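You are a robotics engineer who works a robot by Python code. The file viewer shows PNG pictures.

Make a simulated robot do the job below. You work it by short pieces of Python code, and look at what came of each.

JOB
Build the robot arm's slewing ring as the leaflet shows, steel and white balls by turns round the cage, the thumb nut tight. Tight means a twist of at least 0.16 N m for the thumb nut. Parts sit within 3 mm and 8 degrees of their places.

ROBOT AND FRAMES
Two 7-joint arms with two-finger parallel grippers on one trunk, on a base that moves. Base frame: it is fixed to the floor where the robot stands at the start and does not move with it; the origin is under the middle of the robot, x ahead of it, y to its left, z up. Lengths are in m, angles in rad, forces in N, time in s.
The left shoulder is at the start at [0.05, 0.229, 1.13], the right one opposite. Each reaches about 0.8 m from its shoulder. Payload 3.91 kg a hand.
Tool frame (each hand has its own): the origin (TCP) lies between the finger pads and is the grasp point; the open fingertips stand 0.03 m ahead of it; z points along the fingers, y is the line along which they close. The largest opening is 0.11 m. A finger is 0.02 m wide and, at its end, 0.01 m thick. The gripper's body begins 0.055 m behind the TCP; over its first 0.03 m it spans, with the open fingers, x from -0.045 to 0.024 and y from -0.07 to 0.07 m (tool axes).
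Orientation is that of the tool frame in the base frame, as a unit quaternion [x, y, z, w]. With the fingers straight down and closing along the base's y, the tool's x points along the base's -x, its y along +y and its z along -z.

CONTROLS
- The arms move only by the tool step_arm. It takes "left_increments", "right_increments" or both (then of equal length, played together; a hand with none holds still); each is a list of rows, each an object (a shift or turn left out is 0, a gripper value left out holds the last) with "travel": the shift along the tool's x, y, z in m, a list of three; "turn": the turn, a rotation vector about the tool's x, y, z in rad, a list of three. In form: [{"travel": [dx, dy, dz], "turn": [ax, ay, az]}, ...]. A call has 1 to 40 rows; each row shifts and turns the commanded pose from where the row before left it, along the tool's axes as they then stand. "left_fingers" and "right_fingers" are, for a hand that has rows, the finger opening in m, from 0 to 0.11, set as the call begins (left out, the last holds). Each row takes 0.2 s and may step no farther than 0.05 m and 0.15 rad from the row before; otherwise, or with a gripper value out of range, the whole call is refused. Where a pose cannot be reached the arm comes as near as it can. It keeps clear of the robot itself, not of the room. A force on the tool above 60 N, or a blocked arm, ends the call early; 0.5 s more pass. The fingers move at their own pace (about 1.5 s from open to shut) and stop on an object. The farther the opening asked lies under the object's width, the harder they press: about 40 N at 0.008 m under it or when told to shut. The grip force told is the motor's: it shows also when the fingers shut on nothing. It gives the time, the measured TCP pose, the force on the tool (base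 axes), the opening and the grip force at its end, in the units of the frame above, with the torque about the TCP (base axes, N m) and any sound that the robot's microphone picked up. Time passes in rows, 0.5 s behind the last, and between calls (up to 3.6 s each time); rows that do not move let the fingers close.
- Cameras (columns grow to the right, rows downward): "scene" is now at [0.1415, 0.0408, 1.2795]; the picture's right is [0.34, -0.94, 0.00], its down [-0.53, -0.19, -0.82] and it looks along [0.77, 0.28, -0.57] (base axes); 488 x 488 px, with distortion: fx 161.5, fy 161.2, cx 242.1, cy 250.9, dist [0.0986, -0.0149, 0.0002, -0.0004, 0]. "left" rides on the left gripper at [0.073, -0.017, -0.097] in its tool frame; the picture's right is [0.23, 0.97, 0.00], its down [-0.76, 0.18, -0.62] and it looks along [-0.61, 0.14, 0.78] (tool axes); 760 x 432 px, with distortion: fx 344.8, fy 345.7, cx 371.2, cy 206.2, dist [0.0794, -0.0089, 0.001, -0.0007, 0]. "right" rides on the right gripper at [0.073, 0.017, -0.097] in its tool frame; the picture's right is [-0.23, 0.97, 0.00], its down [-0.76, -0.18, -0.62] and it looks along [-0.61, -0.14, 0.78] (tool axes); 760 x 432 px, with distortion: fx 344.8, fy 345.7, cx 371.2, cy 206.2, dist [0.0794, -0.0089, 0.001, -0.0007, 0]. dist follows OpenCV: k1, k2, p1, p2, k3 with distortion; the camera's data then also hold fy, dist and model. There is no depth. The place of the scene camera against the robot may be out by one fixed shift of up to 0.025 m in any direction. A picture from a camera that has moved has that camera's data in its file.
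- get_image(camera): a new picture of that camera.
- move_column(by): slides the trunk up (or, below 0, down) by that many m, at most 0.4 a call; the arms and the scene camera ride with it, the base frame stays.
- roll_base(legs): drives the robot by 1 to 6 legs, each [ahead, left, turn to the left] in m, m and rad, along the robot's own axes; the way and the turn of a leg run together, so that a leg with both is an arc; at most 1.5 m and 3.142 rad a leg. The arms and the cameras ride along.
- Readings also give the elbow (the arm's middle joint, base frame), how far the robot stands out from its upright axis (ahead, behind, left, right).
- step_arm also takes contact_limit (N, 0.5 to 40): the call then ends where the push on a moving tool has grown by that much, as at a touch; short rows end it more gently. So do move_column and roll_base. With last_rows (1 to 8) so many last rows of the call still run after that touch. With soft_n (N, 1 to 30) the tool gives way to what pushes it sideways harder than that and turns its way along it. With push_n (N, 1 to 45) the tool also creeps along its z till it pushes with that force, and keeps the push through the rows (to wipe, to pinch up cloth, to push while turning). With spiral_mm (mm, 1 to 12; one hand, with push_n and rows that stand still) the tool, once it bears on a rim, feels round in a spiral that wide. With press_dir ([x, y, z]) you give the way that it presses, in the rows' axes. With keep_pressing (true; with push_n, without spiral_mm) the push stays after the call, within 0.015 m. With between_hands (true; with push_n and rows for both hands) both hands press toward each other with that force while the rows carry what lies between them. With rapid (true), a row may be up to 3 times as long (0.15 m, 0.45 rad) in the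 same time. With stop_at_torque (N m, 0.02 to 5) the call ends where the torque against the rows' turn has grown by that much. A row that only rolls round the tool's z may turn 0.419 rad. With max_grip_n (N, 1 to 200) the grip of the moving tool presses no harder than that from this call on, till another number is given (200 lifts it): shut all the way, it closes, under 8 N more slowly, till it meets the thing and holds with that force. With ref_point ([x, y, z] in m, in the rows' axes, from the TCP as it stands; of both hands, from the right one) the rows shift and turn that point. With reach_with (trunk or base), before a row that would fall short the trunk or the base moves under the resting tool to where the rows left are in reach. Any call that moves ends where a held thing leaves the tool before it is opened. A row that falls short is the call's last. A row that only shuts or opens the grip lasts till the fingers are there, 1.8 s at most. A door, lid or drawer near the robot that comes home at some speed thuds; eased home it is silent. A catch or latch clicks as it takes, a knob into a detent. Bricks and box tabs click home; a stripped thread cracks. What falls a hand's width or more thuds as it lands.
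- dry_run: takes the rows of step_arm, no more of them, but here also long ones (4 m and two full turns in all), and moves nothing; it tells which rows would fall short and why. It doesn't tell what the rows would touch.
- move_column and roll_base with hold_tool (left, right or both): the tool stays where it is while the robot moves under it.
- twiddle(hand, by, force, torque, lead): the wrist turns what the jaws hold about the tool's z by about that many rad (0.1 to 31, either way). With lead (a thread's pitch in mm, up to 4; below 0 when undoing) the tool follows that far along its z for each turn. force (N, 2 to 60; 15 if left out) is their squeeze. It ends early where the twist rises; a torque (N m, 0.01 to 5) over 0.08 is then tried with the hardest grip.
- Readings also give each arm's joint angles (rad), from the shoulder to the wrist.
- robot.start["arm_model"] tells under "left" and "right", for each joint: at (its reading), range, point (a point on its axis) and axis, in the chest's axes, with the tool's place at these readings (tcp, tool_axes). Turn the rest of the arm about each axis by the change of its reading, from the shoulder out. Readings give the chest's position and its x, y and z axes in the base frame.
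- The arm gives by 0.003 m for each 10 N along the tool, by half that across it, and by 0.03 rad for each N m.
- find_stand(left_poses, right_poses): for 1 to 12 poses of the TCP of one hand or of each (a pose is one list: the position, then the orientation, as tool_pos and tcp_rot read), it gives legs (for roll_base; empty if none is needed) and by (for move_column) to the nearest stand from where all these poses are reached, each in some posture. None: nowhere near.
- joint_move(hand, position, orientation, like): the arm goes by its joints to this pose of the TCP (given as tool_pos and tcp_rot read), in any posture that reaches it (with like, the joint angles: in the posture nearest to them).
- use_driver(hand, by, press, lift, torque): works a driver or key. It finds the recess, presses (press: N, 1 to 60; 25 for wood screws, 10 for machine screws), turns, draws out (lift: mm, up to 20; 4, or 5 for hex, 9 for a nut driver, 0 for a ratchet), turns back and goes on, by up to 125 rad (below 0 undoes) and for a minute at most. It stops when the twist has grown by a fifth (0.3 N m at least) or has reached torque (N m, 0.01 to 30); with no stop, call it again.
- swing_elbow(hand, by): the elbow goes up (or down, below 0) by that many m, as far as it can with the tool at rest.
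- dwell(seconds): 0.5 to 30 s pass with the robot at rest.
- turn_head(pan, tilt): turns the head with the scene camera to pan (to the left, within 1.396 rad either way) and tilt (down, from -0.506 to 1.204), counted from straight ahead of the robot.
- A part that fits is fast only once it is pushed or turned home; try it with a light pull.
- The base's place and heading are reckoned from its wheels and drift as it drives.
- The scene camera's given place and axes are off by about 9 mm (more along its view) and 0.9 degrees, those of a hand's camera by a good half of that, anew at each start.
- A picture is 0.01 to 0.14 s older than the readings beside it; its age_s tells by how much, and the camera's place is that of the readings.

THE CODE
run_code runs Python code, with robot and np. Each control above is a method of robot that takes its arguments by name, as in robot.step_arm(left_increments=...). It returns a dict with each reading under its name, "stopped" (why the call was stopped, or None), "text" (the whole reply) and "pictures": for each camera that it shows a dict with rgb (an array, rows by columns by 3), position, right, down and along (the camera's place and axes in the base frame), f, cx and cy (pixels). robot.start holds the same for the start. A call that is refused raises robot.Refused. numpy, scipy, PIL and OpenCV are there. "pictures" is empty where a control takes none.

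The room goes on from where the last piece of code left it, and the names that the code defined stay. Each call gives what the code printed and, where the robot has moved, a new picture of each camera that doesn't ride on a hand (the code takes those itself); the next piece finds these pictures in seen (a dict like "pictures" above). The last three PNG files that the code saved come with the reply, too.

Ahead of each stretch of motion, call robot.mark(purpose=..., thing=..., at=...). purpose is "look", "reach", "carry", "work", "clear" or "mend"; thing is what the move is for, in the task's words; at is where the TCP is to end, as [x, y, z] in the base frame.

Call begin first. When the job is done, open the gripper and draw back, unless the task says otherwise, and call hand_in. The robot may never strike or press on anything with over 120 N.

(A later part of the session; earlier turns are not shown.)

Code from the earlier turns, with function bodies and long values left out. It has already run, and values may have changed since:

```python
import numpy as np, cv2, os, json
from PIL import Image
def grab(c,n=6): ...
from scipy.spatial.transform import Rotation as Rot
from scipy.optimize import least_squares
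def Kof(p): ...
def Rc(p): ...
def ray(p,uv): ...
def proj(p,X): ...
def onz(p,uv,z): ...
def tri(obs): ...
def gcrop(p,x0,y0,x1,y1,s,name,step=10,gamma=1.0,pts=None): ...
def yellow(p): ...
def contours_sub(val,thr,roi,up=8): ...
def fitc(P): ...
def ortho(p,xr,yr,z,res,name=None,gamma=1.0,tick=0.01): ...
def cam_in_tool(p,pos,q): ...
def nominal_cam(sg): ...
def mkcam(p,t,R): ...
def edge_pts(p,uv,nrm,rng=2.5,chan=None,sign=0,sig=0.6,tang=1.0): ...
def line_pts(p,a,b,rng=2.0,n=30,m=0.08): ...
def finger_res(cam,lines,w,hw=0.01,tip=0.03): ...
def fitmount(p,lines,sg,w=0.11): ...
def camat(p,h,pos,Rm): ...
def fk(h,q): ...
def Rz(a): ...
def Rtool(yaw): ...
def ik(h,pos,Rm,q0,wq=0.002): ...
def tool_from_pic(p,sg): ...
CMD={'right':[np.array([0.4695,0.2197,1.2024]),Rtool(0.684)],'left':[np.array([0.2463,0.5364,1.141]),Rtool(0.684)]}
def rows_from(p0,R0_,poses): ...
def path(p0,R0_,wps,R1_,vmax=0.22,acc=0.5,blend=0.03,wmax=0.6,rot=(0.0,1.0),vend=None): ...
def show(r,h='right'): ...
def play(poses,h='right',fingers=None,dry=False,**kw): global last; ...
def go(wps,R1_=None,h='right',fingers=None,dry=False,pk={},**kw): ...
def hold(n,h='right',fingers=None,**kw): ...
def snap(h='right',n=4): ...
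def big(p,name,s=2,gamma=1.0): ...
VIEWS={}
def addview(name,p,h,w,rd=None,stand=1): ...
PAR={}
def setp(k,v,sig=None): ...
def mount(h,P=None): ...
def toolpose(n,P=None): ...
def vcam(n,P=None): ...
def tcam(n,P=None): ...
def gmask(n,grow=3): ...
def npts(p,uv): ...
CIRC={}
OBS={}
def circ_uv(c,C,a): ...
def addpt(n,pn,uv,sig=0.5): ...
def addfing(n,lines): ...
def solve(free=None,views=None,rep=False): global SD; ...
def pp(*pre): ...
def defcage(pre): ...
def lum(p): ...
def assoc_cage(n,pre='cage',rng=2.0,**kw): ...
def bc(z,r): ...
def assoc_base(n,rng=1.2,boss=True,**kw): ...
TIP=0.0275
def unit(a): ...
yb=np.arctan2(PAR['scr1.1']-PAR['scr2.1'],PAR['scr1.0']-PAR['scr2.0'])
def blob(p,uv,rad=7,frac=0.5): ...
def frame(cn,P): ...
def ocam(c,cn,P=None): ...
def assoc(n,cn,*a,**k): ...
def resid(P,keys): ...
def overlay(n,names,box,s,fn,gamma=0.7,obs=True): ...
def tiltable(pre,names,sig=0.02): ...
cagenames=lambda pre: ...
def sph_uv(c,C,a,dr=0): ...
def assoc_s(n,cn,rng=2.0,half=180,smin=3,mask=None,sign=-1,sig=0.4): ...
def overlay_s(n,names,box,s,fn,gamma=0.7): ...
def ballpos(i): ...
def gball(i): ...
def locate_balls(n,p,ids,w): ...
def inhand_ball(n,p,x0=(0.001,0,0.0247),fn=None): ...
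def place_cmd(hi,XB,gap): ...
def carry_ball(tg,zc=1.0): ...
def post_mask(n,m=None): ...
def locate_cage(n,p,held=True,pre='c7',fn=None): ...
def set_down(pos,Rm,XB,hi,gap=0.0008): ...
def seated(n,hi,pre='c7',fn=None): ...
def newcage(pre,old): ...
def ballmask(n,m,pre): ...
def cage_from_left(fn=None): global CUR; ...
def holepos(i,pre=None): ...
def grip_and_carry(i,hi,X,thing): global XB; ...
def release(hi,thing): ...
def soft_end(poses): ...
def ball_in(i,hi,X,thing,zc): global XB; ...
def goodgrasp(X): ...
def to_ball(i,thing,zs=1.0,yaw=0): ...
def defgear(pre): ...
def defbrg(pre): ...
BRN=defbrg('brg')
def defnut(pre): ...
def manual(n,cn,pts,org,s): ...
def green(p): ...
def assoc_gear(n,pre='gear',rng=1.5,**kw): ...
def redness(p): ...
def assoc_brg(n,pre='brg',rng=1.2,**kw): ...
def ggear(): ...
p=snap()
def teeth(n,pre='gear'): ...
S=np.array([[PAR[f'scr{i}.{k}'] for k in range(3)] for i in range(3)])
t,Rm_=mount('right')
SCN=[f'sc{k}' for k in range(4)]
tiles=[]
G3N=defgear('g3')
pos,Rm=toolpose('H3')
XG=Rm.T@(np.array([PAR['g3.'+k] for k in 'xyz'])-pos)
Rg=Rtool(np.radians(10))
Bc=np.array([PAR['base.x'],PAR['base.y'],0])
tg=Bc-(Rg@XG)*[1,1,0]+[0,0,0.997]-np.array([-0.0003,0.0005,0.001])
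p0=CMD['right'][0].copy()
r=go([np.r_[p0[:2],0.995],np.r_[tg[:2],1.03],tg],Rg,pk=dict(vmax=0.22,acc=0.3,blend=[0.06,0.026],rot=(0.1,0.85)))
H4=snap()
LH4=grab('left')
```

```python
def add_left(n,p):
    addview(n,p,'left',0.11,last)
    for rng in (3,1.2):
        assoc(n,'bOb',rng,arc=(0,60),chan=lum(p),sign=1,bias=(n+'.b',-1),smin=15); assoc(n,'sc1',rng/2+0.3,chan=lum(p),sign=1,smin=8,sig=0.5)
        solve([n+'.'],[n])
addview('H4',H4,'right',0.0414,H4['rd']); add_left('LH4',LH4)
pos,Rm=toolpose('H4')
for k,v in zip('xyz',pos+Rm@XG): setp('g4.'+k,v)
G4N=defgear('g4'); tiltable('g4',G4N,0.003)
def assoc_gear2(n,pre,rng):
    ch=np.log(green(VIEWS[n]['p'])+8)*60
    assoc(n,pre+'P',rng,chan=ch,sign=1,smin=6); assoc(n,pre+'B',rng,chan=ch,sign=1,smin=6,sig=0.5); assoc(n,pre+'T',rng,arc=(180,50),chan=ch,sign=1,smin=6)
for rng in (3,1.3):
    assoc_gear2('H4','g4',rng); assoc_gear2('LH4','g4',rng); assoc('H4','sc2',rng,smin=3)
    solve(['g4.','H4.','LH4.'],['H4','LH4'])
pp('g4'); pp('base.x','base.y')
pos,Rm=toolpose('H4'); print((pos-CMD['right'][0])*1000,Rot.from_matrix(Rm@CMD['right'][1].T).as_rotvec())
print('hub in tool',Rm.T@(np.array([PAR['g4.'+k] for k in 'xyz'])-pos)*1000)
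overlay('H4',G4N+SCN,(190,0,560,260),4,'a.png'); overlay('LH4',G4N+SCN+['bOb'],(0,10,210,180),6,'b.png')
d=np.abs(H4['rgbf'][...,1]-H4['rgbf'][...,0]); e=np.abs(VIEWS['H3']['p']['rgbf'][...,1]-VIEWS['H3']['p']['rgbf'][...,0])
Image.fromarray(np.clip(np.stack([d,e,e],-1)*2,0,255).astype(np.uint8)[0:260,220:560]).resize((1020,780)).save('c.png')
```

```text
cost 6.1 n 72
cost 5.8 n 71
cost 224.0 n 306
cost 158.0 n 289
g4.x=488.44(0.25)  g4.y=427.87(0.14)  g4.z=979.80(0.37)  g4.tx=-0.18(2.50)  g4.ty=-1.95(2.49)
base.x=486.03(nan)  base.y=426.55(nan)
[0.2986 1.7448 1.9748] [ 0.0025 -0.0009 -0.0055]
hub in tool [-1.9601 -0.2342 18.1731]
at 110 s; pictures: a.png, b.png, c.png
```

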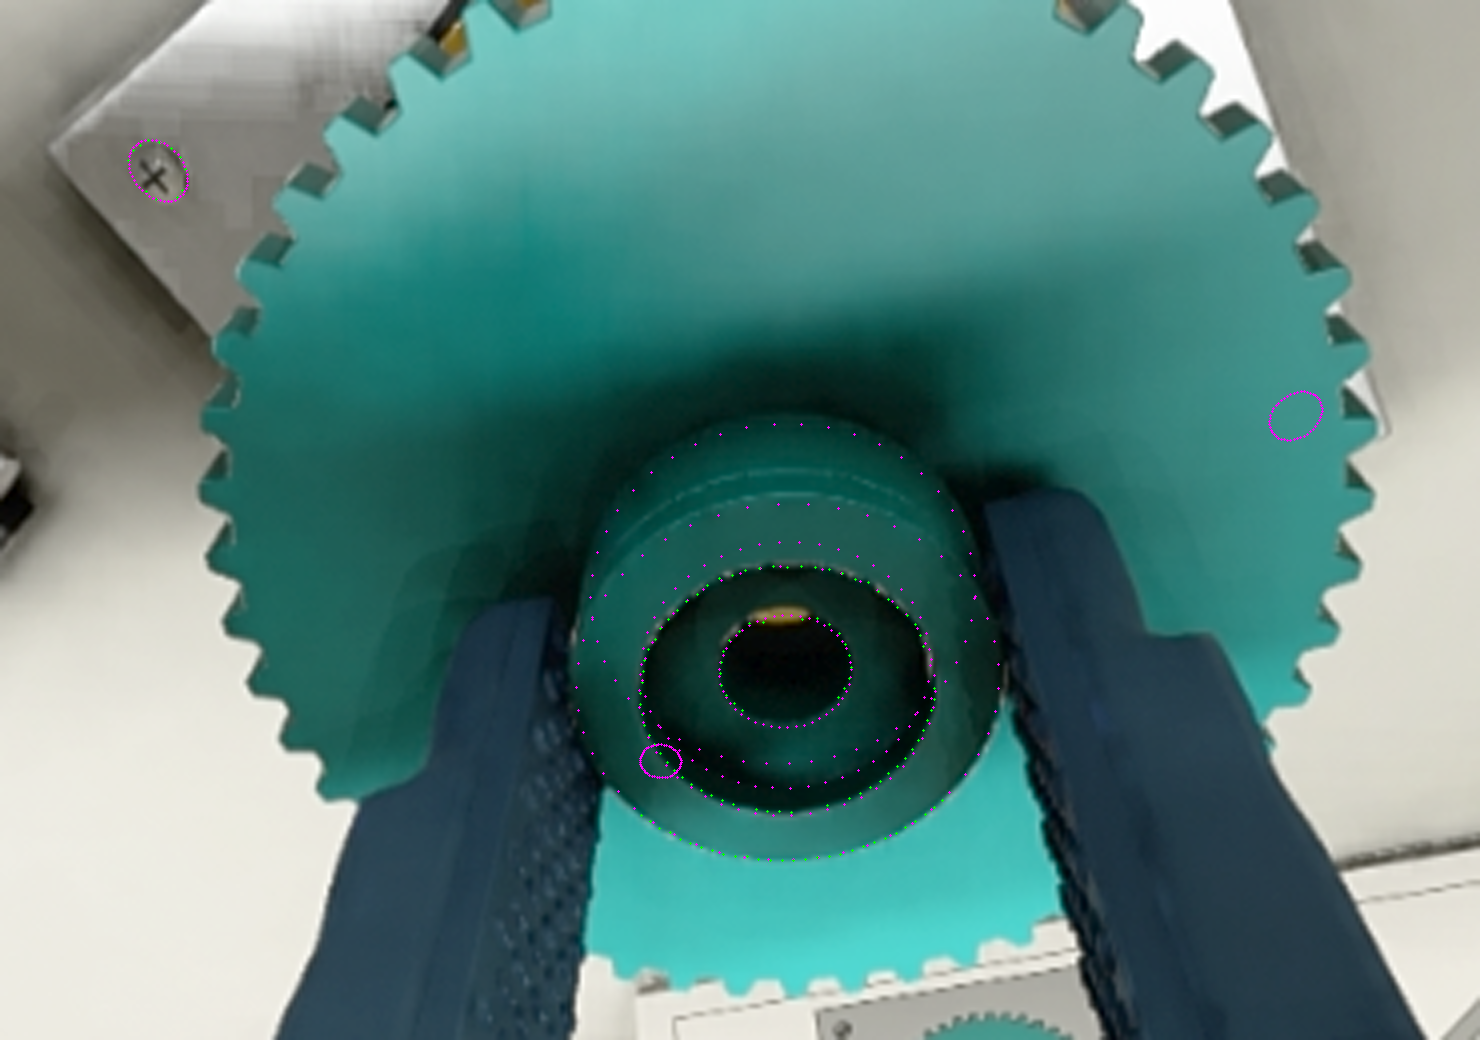

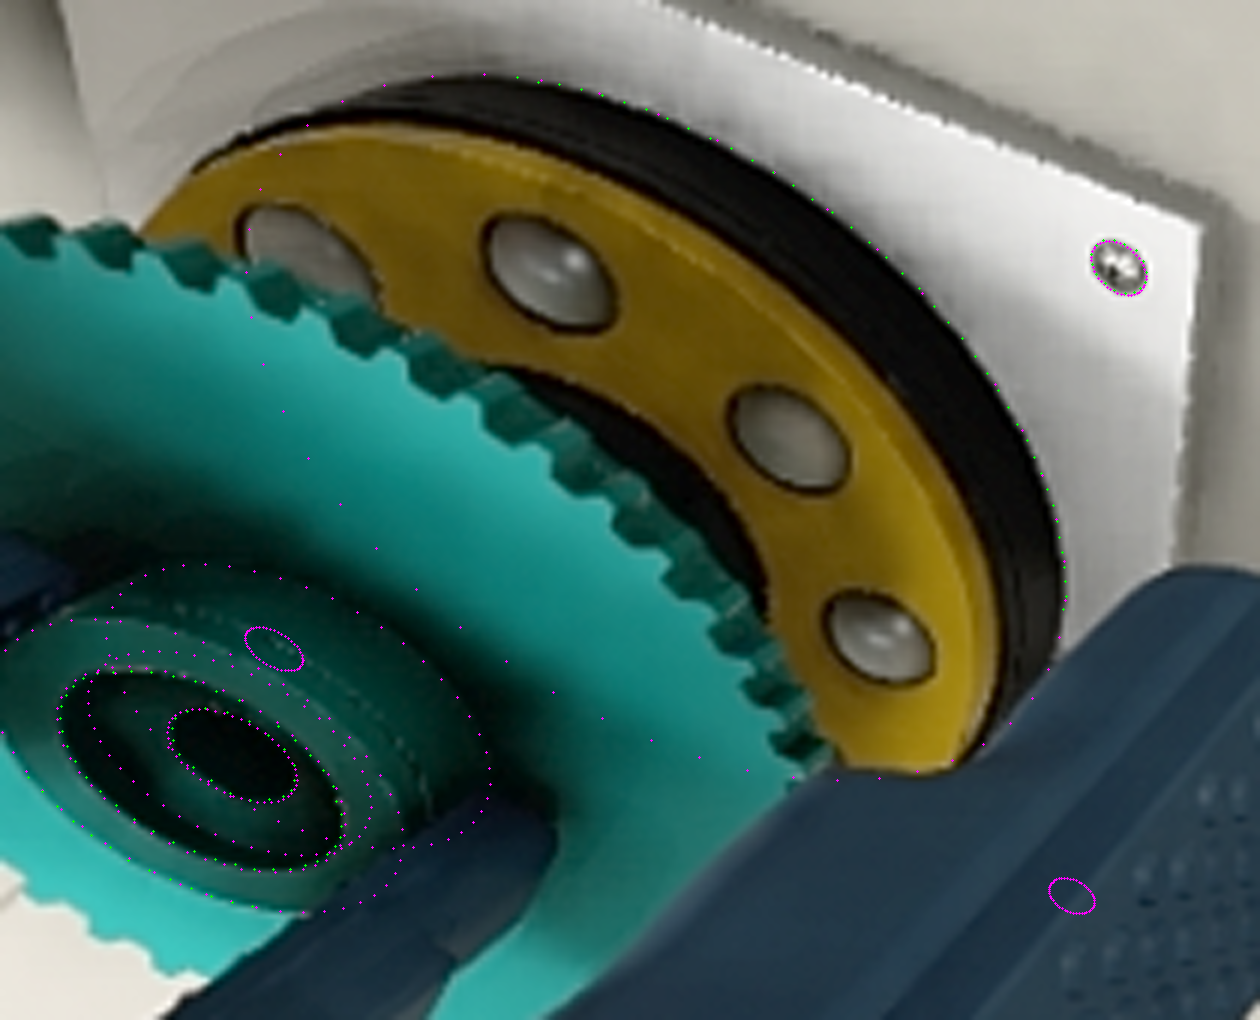

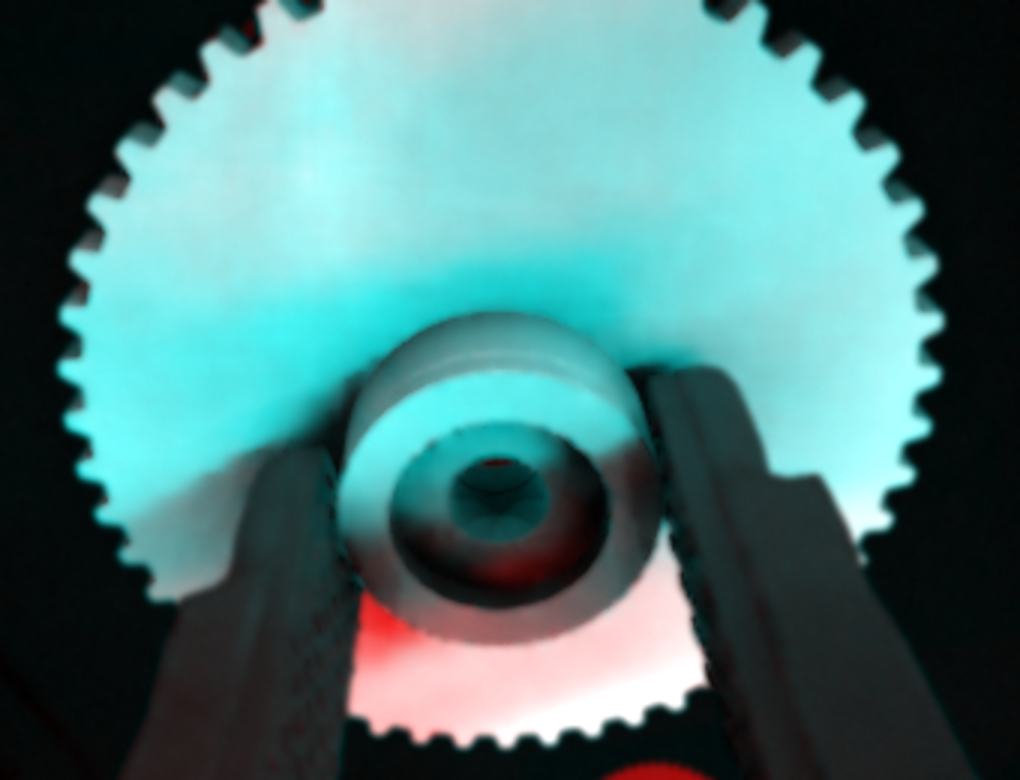

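```python
for k in [k for k in OBS if k[1].startswith('g4')]: OBS.pop(k)
# tooth profile and phase from H3 (gear frame g3)
def unwrap(n,c,C):
    an=np.linspace(0,2*np.pi,1920,endpoint=False); rr=np.arange(0.054,0.062,0.00005)
    X=np.stack([C[0]+np.outer(np.cos(an),rr),C[1]+np.outer(np.sin(an),rr),np.full((len(an),len(rr)),C[2])],-1)
    uv=proj(c,X.reshape(-1,3)).reshape(len(an),len(rr),2).astype(np.float32)
    a=VIEWS[n]['p']['rgbf']; v=cv2.remap(a[...,1].astype(np.float32),uv[...,0],uv[...,1],cv2.INTER_CUBIC)
    m=cv2.remap(gmask(n,5),uv[...,0],uv[...,1],cv2.INTER_NEAREST,borderValue=1)
    return v.reshape(48,40,-1),m.reshape(48,40,-1).any((1,2)),rr
v,bad,rr=unwrap('H3',ocam(vcam('H3'),'g3T'),CIRC['g3D'](PAR))
v=v[~bad]; v=v/v[:,:,:10].mean((1,2),keepdims=True); mean=v.mean(0)
prof=mean[:,85]; ph=np.angle((prof*np.exp(2j*np.pi*np.arange(40)/40)).sum())/48
Image.fromarray(np.clip(np.tile(mean,(3,1)).T*220,0,255).astype(np.uint8)).resize((720,640)).save('c.png')
k0=int(round((ph*48/(2*np.pi))*40))%40
g1=np.gradient(mean[k0]); g2=np.gradient(mean[(k0+20)%40]); rt,rroot=rr[g1.argmin()],rr[g2.argmin()]
print('phase',np.degrees(ph),'tip',rt,'root',rroot)
# tooth-tip mid points + flank mid points, in the tool frame
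posH,RH=toolpose('H3'); Q,pv=frame('g3T',PAR); C=np.array(CIRC['g3D'](PAR)[:3])
j=np.argmin(abs(rr-(rt+rroot)/2)); pr=np.roll(mean[:,j],20-k0); gp=np.gradient(pr); hw=(gp.argmin()-gp.argmax())/2*2*np.pi/1920; print('half width',hw*0.058)
TP=[];TT=[]
for i in range(48):
    a=ph+i*2*np.pi/48
    TP.append(C+rt*unit(a)); TT.append(unit(a+np.pi/2))
    TP.append(C+rroot*unit(a+np.pi/48)); TT.append(unit(a+np.pi/48+np.pi/2))
TP=(pv+(np.array(TP)-pv)@Q.T-posH)@RH; TT=np.array(TT)@Q.T@RH
def fit_tool(nR,nL,fn=None):
    pL=VIEWS[nL]['p']; cL=vcam(nL); m=gmask(nL,4)
    for rng in (2.5,1.3):
        assoc(nR,'sc2',rng,smin=3)
        pos,Rm=toolpose(nR); uv=proj(cL,pos+TP@Rm.T); tg=proj(cL,pos+(TP+1e-4*TT)@Rm.T)-uv; tg/=np.linalg.norm(tg,axis=1,keepdims=True); nr=np.c_[-tg[:,1],tg[:,0]]
        ok=(uv[:,0]>5)&(uv[:,1]>5); ok[ok]=m[uv[ok,1].astype(int),uv[ok,0].astype(int)]==0
        Xw=pos+TP@Rm.T; near=((Xw-pos)[:,:2]@(cL['position']-pos)[:2])>0.006; ok&=near
        ctr=proj(cL,pos+Rm@[0,0,0.034])[0]; nr*=np.sign(((uv-ctr)*nr).sum(1))[:,None]
        q,s=edge_pts(pL,uv[ok],nr[ok],rng,green(pL),-1,tang=0.4); k=s>8; idx=np.where(ok)[0][k]; q=q[k]
        nm=[f'{nR}.d{i}' for i in range(6)]
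        def f(x):
            P=dict(PAR); P.update(zip(nm,x[:6])); pos,Rm=toolpose(nR,P)
            r1=((proj(cL,pos+TP[idx]@Rm.T)-q)*nr[idx]).sum(1)+x[6]
            r2=resid(P,[(nR,'sc2')])[0] if (nR,'sc2') in OBS else []
            return np.r_[r1/0.4,np.array(r2)/0.4,x[:3]/0.0008,x[3:6]/0.0015,x[6]/0.15]
        s=least_squares(f,np.r_[[PAR[k] for k in nm],0],x_scale=[1e-3]*6+[1],loss='soft_l1'); PAR.update(zip(nm,s.x[:6]))
    sd=np.sqrt(np.diag(np.linalg.inv(s.jac.T@s.jac))); print('n',len(idx),'rms',np.std(s.fun[:len(idx)])*0.4,'d',s.x[:6]*1000,'sd',sd[:3]*1000)
    if fn: gcrop(pL,0,10,210,190,6,fn,gamma=0.7,pts=proj(cL,toolpose(nR)[0]+TP@toolpose(nR)[1].T))
    return toolpose(nR)
for k in range(6): PAR[f'H4.d{k}']=0; PAR[f'LH4.d{k}']=0
add_left('LH4',LH4)
pos,Rm=fit_tool('H4','LH4','b.png')
ax=Rm@RH.T@Q@np.array([0,0,1.]); hub=pos+Rm@XG; bot=hub-ax*0.028
print('tool-cmd',(pos-CMD['right'][0])*1000,'axis',ax,'bottom-base',(bot-Bc)*1000)
```

```text
phase -2.7347096329384994 tip 0.05955000000000016 root 0.05655000000000007
half width 0.0016133387273122586
cost 6.1 n 72
cost 5.8 n 71
n 23 rms 0.16556254555011524 d [ 0.5209  0.6043  0.0719 -1.8816 -0.5541  0.506 ] sd [0.2871 0.1876 0.4111]
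tool-cmd [0.0189 1.9847 1.4376] axis [-0.0014  0.0061  1.    ] bottom-base [  0.399    1.3111 953.0338]
at 110 s; pictures: c.png, b.png
```

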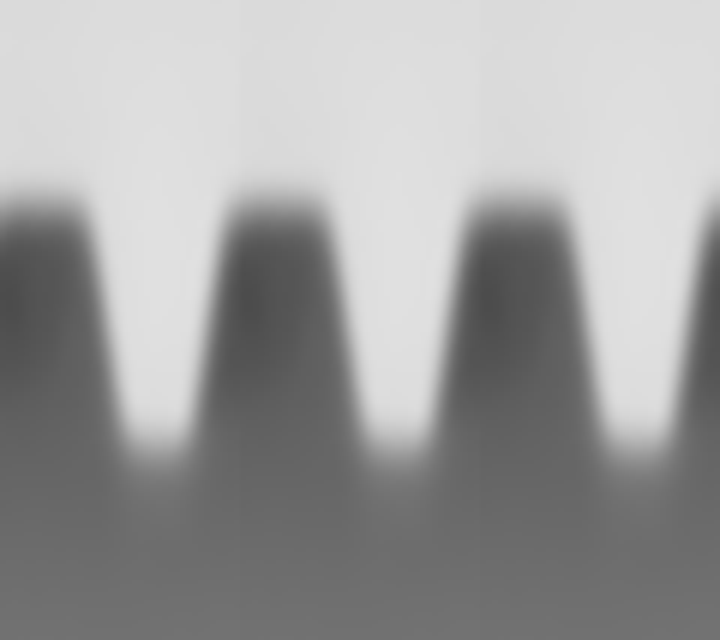

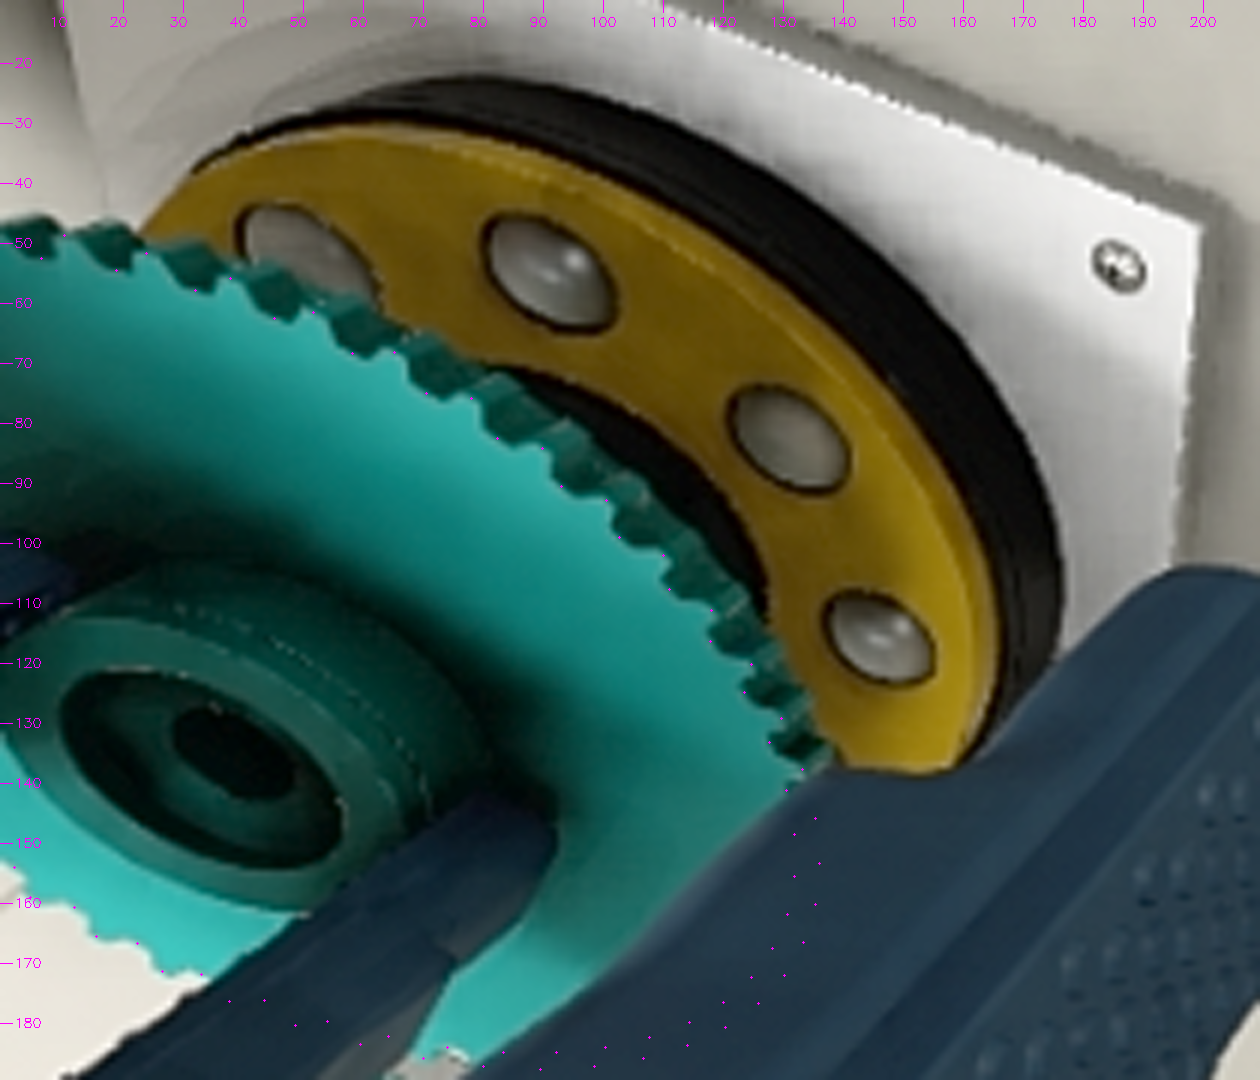

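```python
p0=CMD['right'][0].copy(); corr=np.array([-0.0003,-0.0010,0])
dzs=np.cumsum([0.002,0.0035,0.004,0.004,0.003,0.003,0.003,0.003,0.004,0.004,0.004,0.003,0.002,0.0015,0.0015,0.001,0.001,0.001,0.001]); print(dzs[-1])
poses=[(p0+corr*min(1,(i+1)/2)-[0,0,d],Rg) for i,d in enumerate(dzs)]
r=play(poses,contact_limit=4)
H5=snap(); LH5=grab('left'); big(H5,'a.png',gamma=0.7); gcrop(LH5,0,0,260,220,5,'b.png',gamma=0.7)
```

```text
0.049500000000000016
t 115.1 stop stopped in row 19 (right hand): the force on the tool changed by as much as was asked; the commanded pose now lies on the row's line, as far along as the tool got pos [0.4859 0.4258 0.9498] d(mm) [0.  0.8 3.3] drot [ 0.004  0.    -0.004] F [0.4, -0.7, 0.4] T [0.06, 0.03, 0.0] w 0.0414 gf 23.4
   q [1.525, 0.201, -1.471, 1.258, -1.641, 1.641, -1.574] elbow [0.5152, 0.1252, 1.1199] chest z 1.1311
   >> right joints allow a turn about the tool's z of: [4.538, -1.396]
   >> stopped in row 19 (right hand): the force on the tool changed by as much as was asked; the commanded pose now lies on the row's line, as far along as the tool got
at 115 s; pictures: scene, a.png, b.png
```

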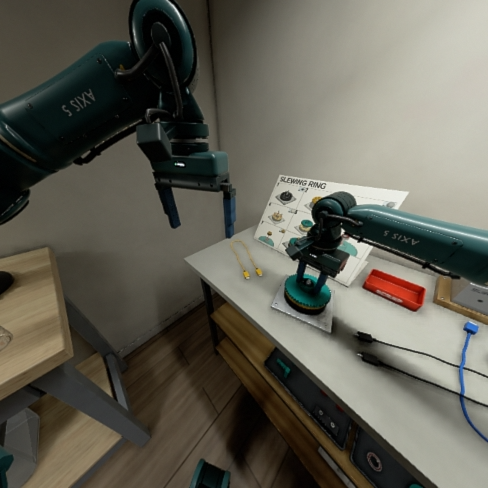

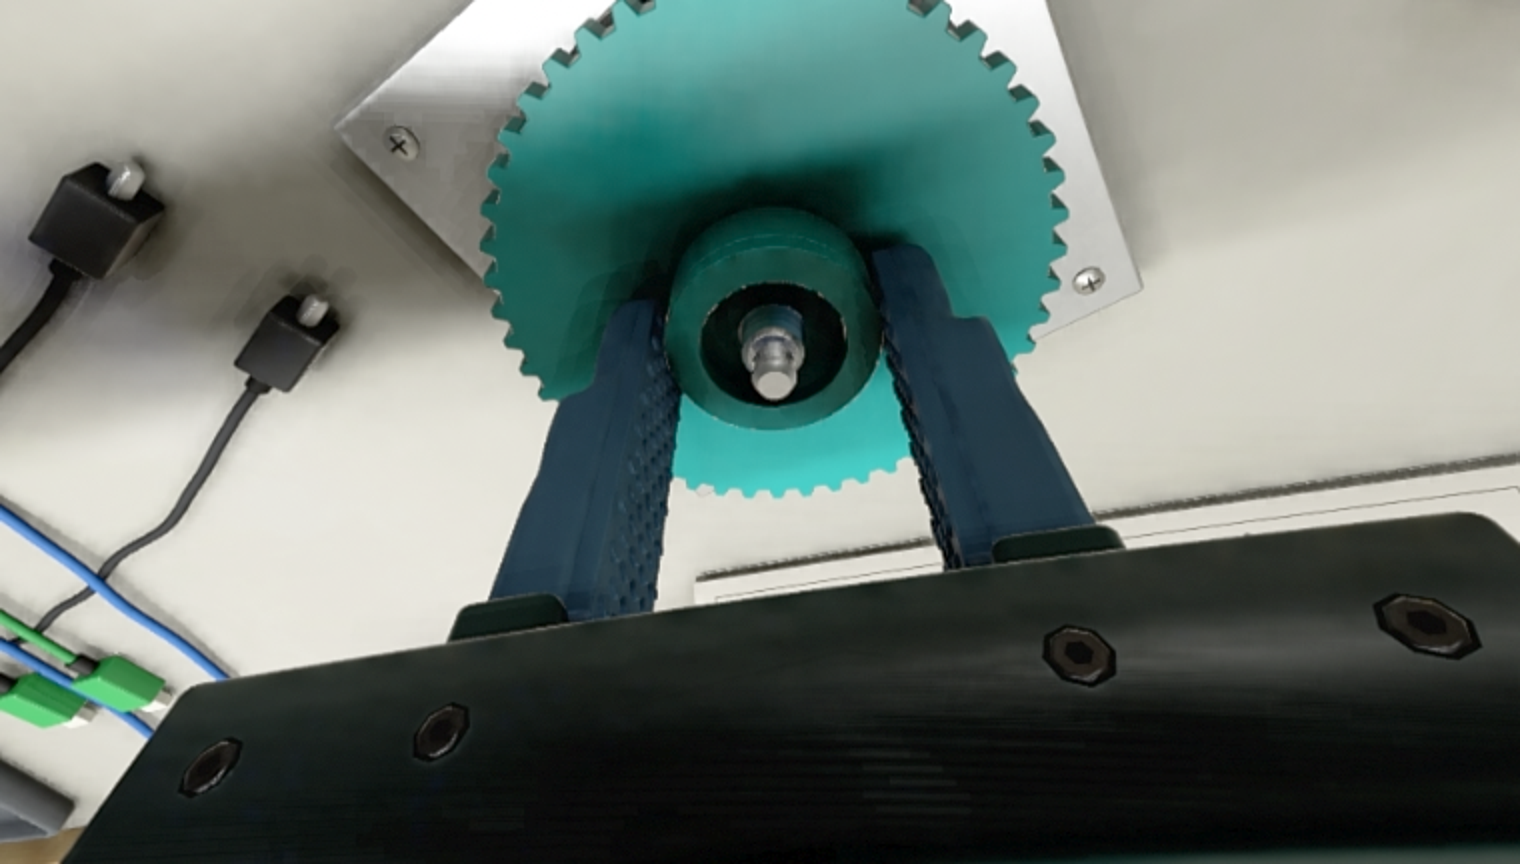

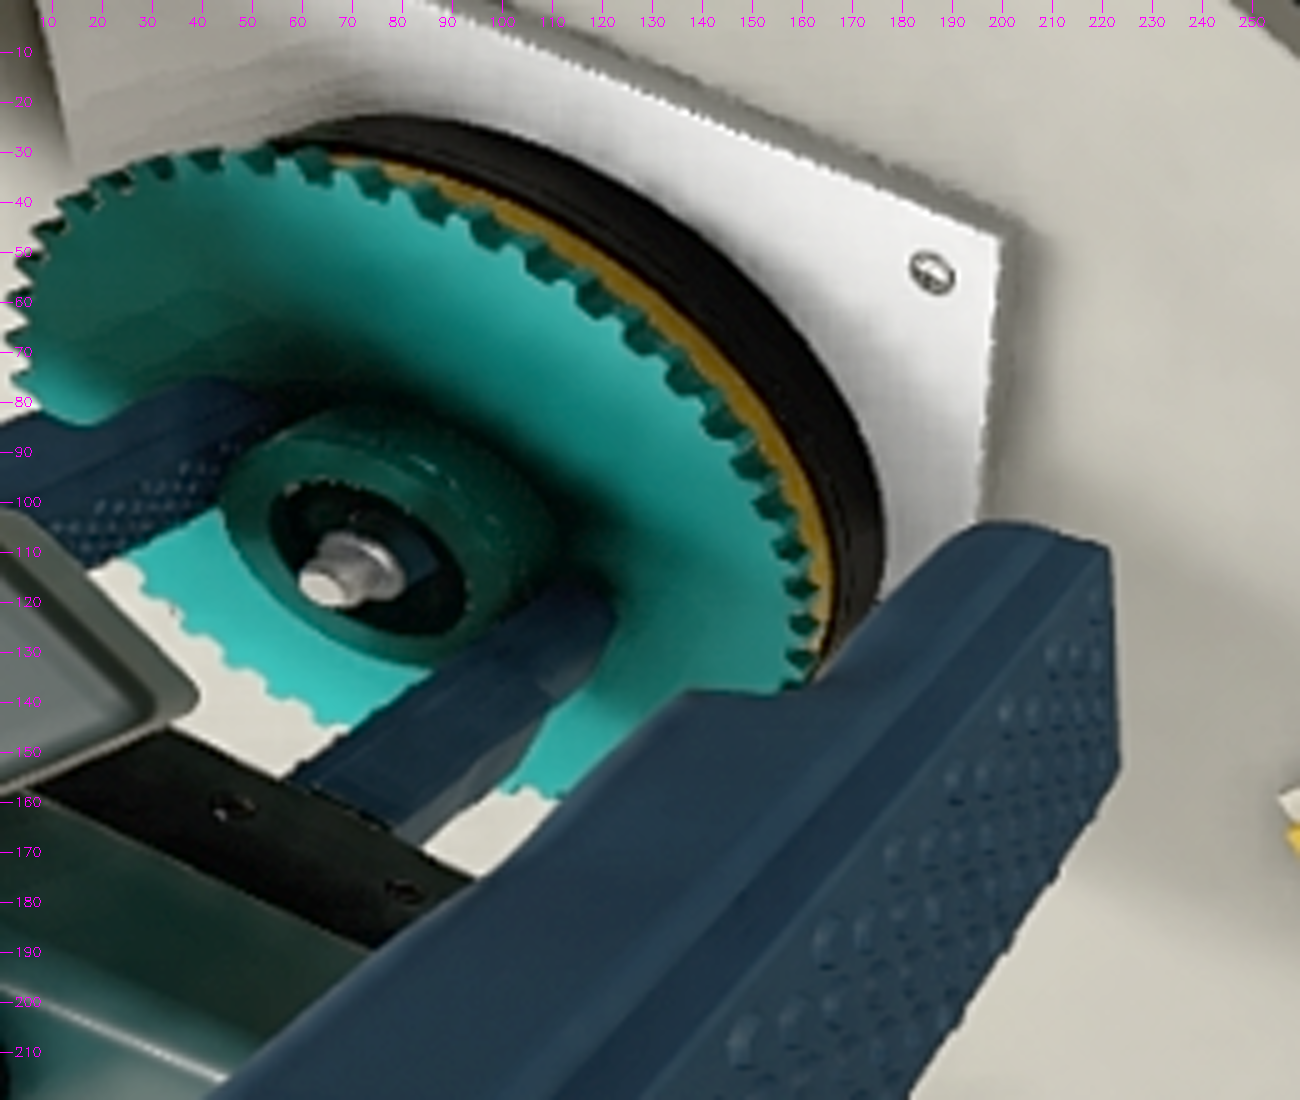

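```python
CMD['right'][0][2]=0.9492
robot.mark(purpose='clear',thing='gear',at=CMD['right'][0].round(4).tolist())
r=hold(1,fingers=0.049)
H6=snap(); LH6=grab('left')
addview('H6',H6,'right',r['right_grip_width'],H6['rd']); add_left('LH6',LH6)
setp('gs.x',PAR['base.x'],0.0006); setp('gs.y',PAR['base.y'],0.0006); setp('gs.z',0.9335); GSN=defgear('gs')
for rng in (3,1.3):
    assoc('H6','sc2',rng,smin=3); assoc('H6','sc0',rng,smin=3); assoc('H6','bT',rng,chan=lum(H6),sign=-1,smin=5)
    solve(['H6.'],['H6'])
pos,Rm=toolpose('H6'); print((pos-CMD['right'][0])*1000,Rot.from_matrix(Rm@CMD['right'][1].T).as_rotvec())
for rng in (3,1.3):
    for n in ('H6','LH6'): assoc(n,'gsT',rng,arc=(180,50),chan=green(VIEWS[n]['p']),sign=1,smin=6)
    solve(['gs.'],['H6','LH6'])
pp('gs.')
overlay('H6',GSN+SCN+['bT','bPs'],(310,90,470,230),8,'a.png',0.5); overlay('LH6',GSN+['bT'],(0,10,210,180),5,'b.png')
for rng in (2,1.0):
    for n in ('G4','G5','R0','R1','H1','H2','L0'): assoc_brg(n,rng=rng)
    assoc('G5','brgD',rng*2,arc=(0,60),chan=green(VIEWS['G5']['p']),sign=1,smin=1.5); assoc('G4','brgD',rng*2,arc=(0,60),chan=green(VIEWS['G4']['p']),sign=1,smin=1.5)
    solve(['brg.'],['G4','G5','R0','R1','H1','H2','L0'])
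pp('brg.'); overlay('G5',BRN,(690,165,760,250),12,'c.png')
```

```text
t 115.6 stop None pos [0.4859 0.4258 0.9497] d(mm) [0.  0.8 0.5] drot [ 0.004  0.    -0.004] F [-0.3, -0.3, 0.1] T [-0.02, 0.0, -0.05] w 0.0484 gf 0.0
   q [1.525, 0.201, -1.471, 1.258, -1.641, 1.641, -1.574] elbow [0.5152, 0.1252, 1.1199] chest z 1.1311
   >> right joints allow a turn about the tool's z of: [4.538, -1.396]
cost 6.3 n 71
cost 6.9 n 71
cost 103.8 n 57
cost 41.1 n 55
[0.0013 1.4818 0.7672] [ 0.0014 -0.0003 -0.005 ]
cost 52.2 n 148
cost 52.2 n 148
gs.x=485.84(0.35)  gs.y=426.51(0.06)  gs.z=934.37(0.39)
cost 822.3 n 2495
cost 657.0 n 2497
brg.x=782.95(0.06)  brg.y=-9.95(0.04)  brg.z=874.86(0.04)  brg.ro=14.05(0.04)  brg.rro=12.45(0.04)  brg.rri=7.84(0.05)  brg.ri=5.43(0.09)  brg.h=7.42(0.04)
at 116 s; pictures: scene, a.png, b.png, c.png
```

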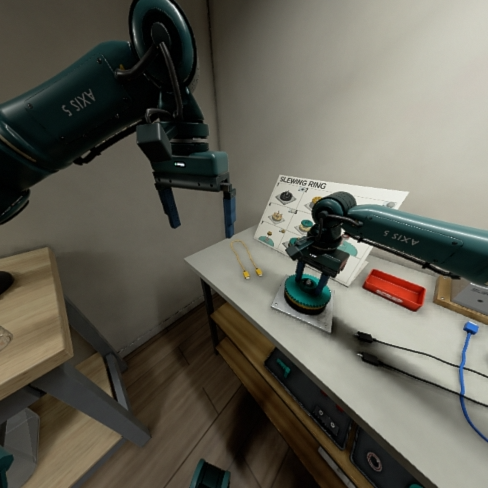

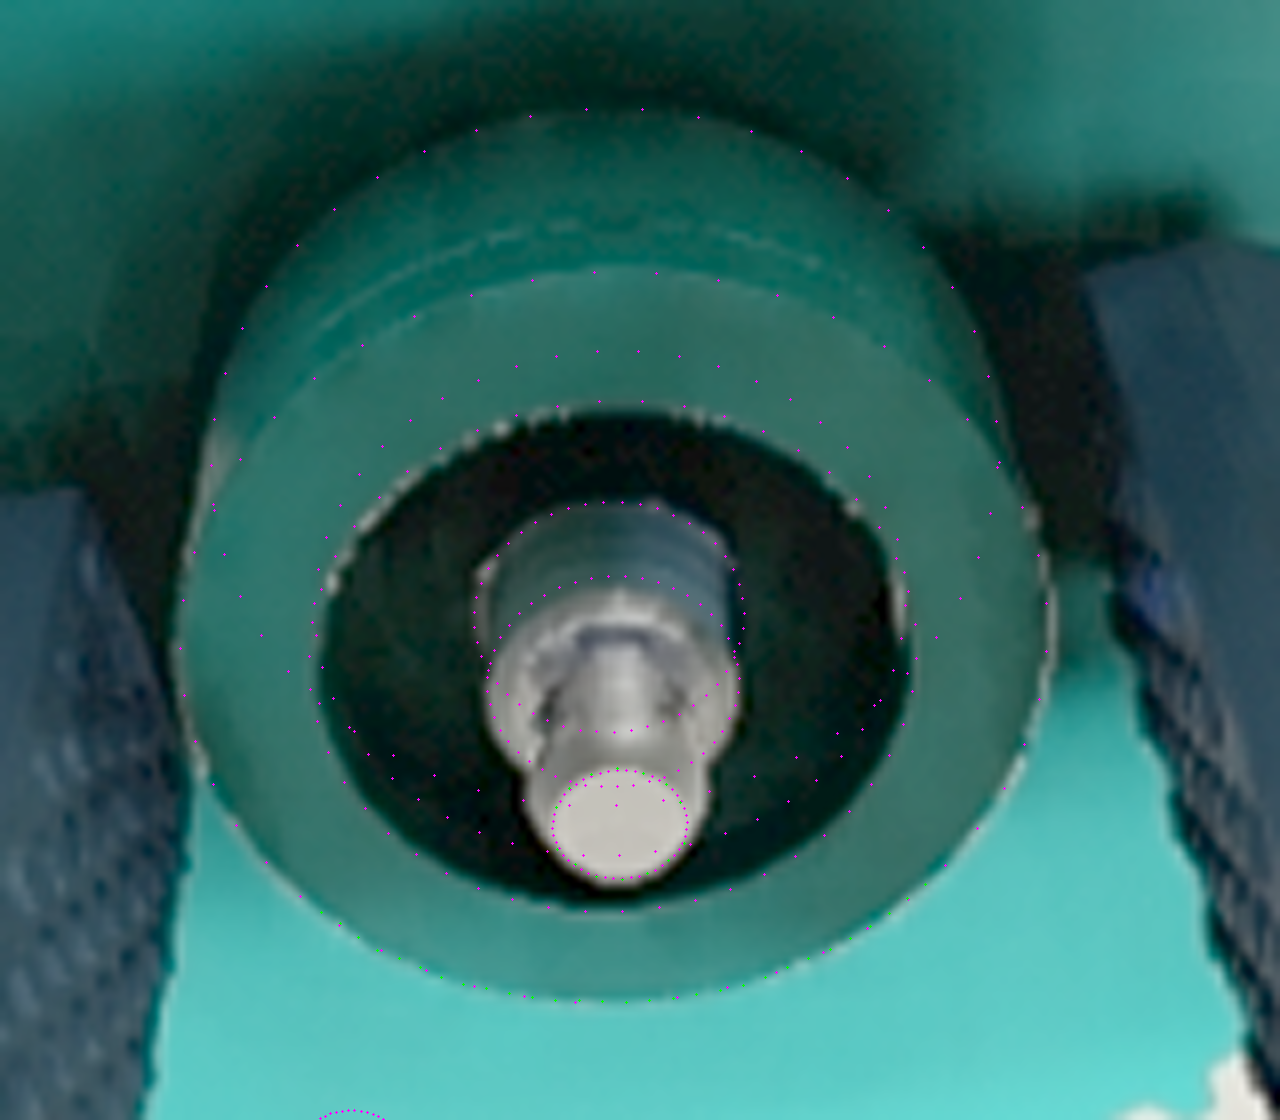

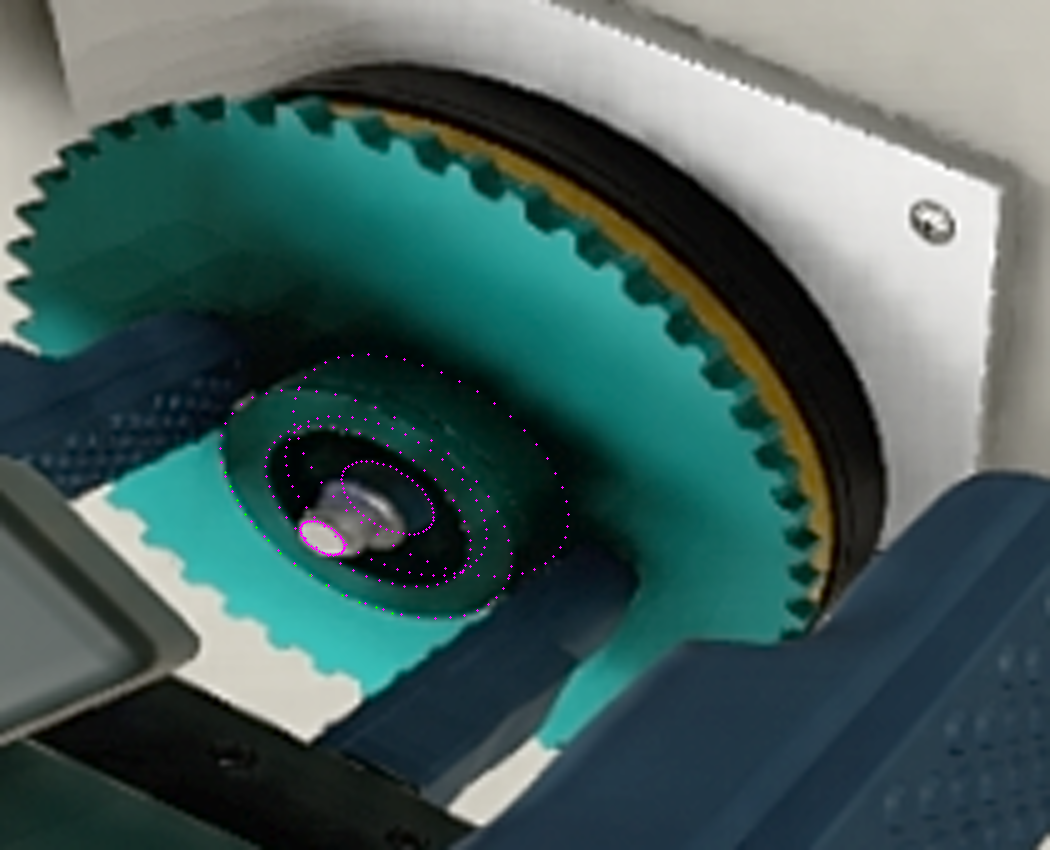

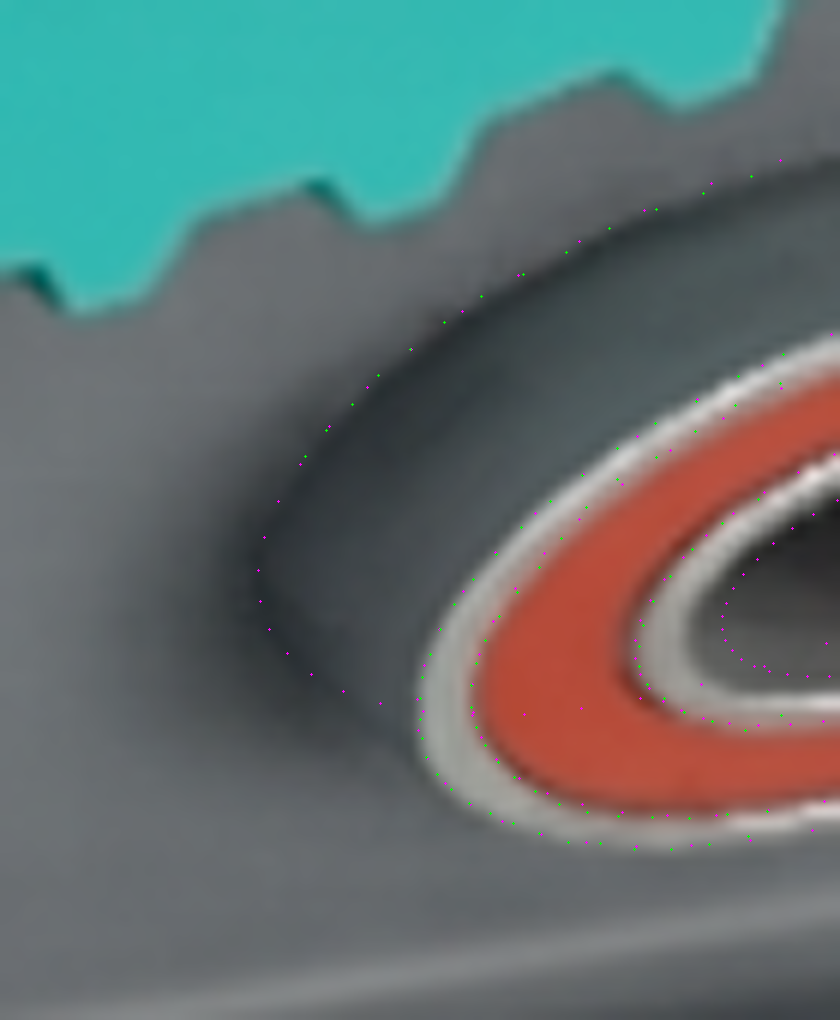

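```python
PAR['brg.ri']=0.0063
a=ortho(vcam('H1'),(0.74,0.83),(-0.05,0.04),0.877,0.00012,gamma=0.7); b=ortho(vcam('R1'),(0.74,0.83),(-0.05,0.04),0.877,0.00012,gamma=0.7)
Image.fromarray(np.concatenate([a,b],1)).save('a.png')
a=ortho(vcam('G7'),(0.75,0.84),(-0.14,-0.05),0.877,0.00012,gamma=0.7); b=ortho(vcam('R0'),(0.75,0.84),(-0.14,-0.05),0.877,0.00012,gamma=0.7)
Image.fromarray(np.concatenate([a,b],1)).save('b.png')
```

```text
at 116 s; pictures: a.png, b.png
```

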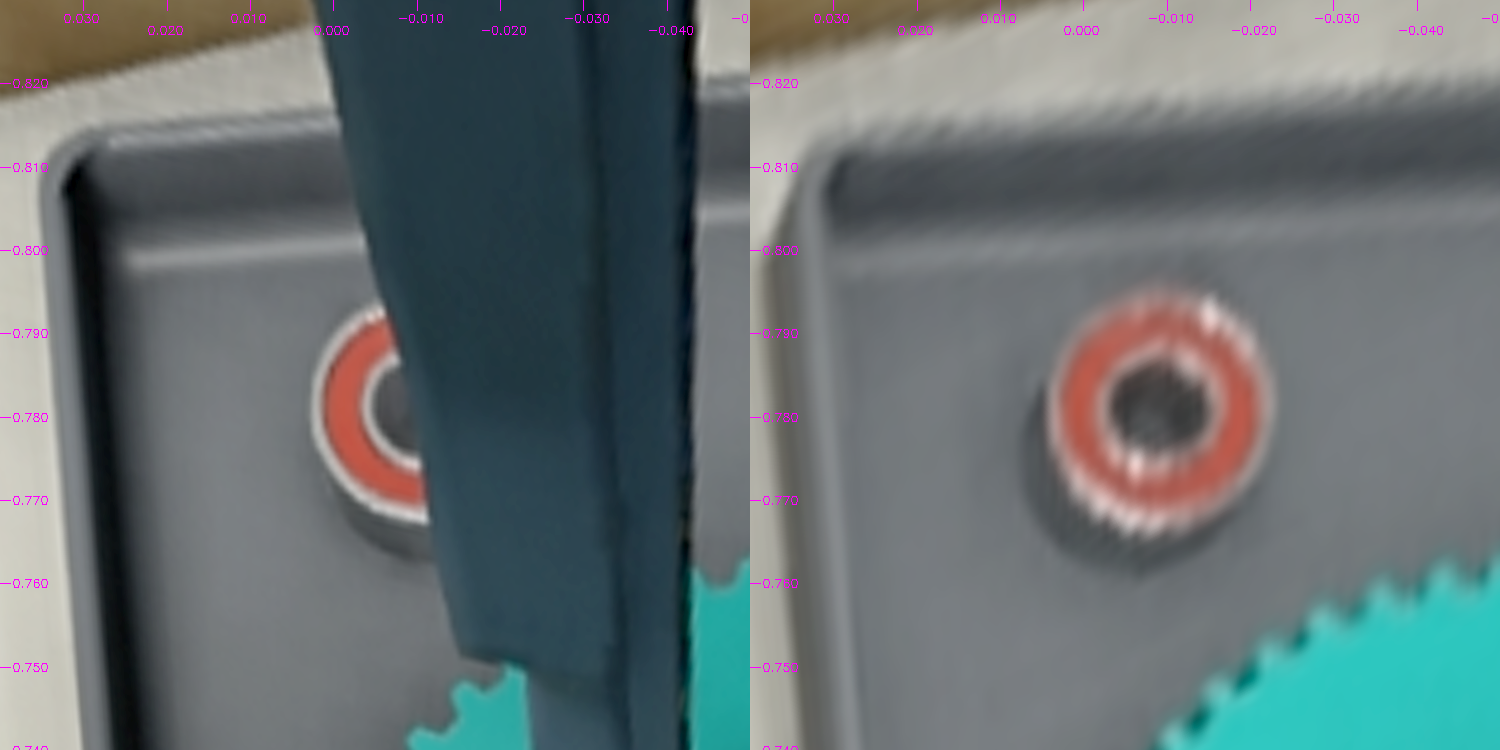

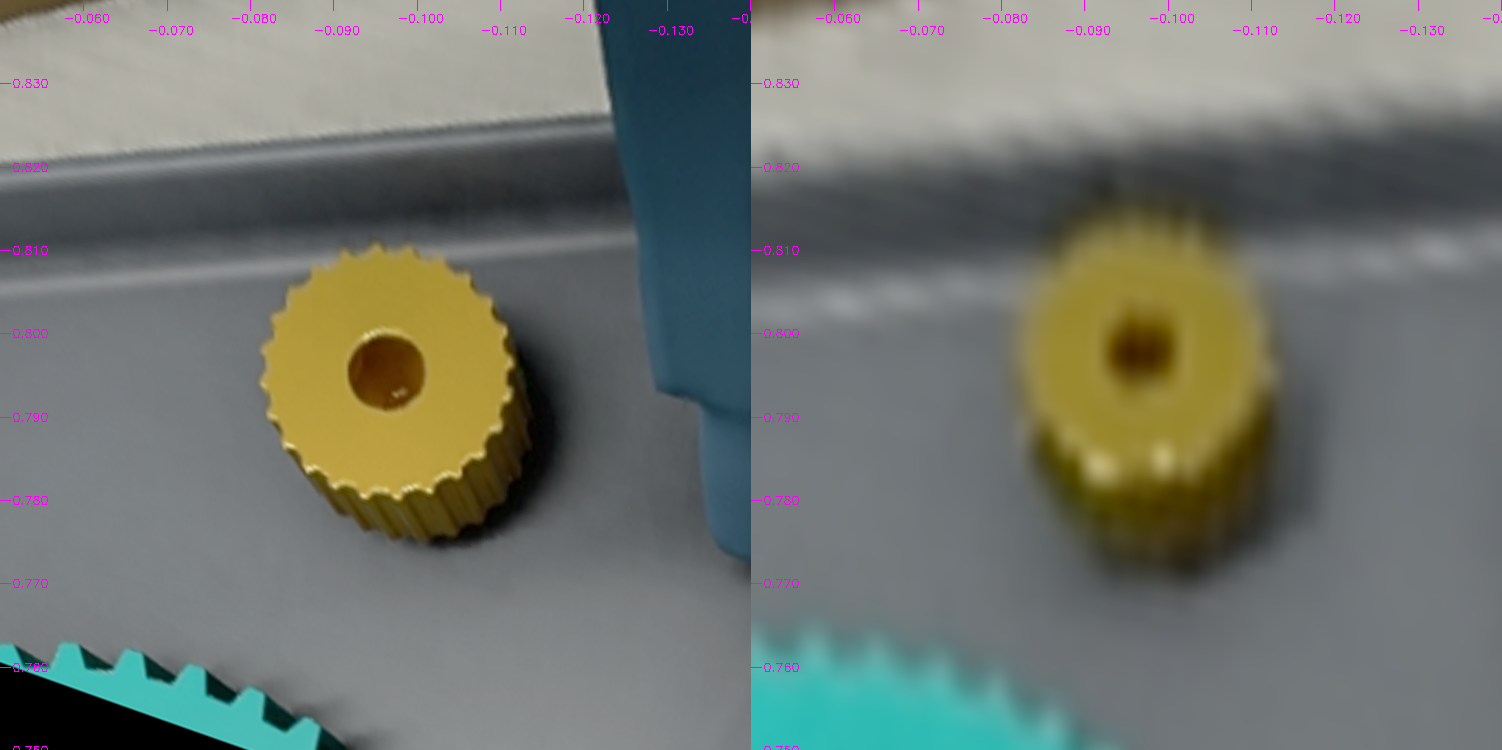

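```python
CMD['right'][0][2]=0.9492
BD=0.0033
def gbrg(): return np.array([PAR['brg.x'],PAR['brg.y'],PAR['brg.z']-BD+TIP])
OFFT=np.array([-0.0004,0.0018,0.0008])
g=gbrg(); gc=g-OFFT; p0=CMD['right'][0].copy()
robot.mark(purpose='reach',thing='bearing',at=g.round(4).tolist())
r=go([np.r_[p0[:2],1.0],gc+[0,0,0.075],gc+[0,0,0.03]],Rtool(0),pk=dict(vmax=0.24,acc=0.35,blend=[0.025,0.036],rot=(0.15,0.85)))
p=snap(); addview('B1',p,'right',r['right_grip_width'],p['rd'])
def assoc_brg(n,pre='brg',rng=1.2,**kw):
    a=VIEWS[n]['p']['rgbf']; ch=a[...,1]; rd=a[...,0]-a[...,1]
    assoc(n,pre+'O',rng,chan=ch,sign=-1,smin=6,**kw); assoc(n,pre+'R',rng,chan=rd,sign=-1,smin=5,**kw)
    assoc(n,pre+'S',rng,chan=rd,sign=1,smin=5,**kw); assoc(n,pre+'I',rng,chan=ch,sign=1,smin=6,**kw)
for rng in (4,1.5):
    assoc_brg('B1',rng=rng); solve(['B1.'],['B1'])
pos,Rm=toolpose('B1'); print((pos-CMD['right'][0])*1000,Rot.from_matrix(Rm@CMD['right'][1].T).as_rotvec())
overlay('B1',BRN,(320,70,450,190),9,'a.png'); big(p,'b.png',1.5,0.7)
LB1=grab('left'); gcrop(LB1,0,0,260,220,4,'c.png',gamma=0.7)
```

```text
t 119.3 stop None pos [ 0.7826 -0.0109  0.9281] d(mm) [-0.8  0.9 -0.2] drot [ 0.    -0.002 -0.002] F [0.9, 0.7, 0.2] T [-0.01, 0.05, 0.02] w 0.0484 gf 0.1
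   q [1.395, 1.206, -1.374, 1.159, -1.641, 1.573, -2.508] elbow [0.5281, -0.1718, 1.1171] chest z 1.1362
   >> right joints allow a turn about the tool's z of: [5.411, -0.349]
cost 151.4 n 184
cost 146.0 n 182
[-2.7371  2.0484  2.4771] [ 0.0015 -0.0017 -0.0026]
at 119 s; pictures: scene, a.png, b.png, c.png
```

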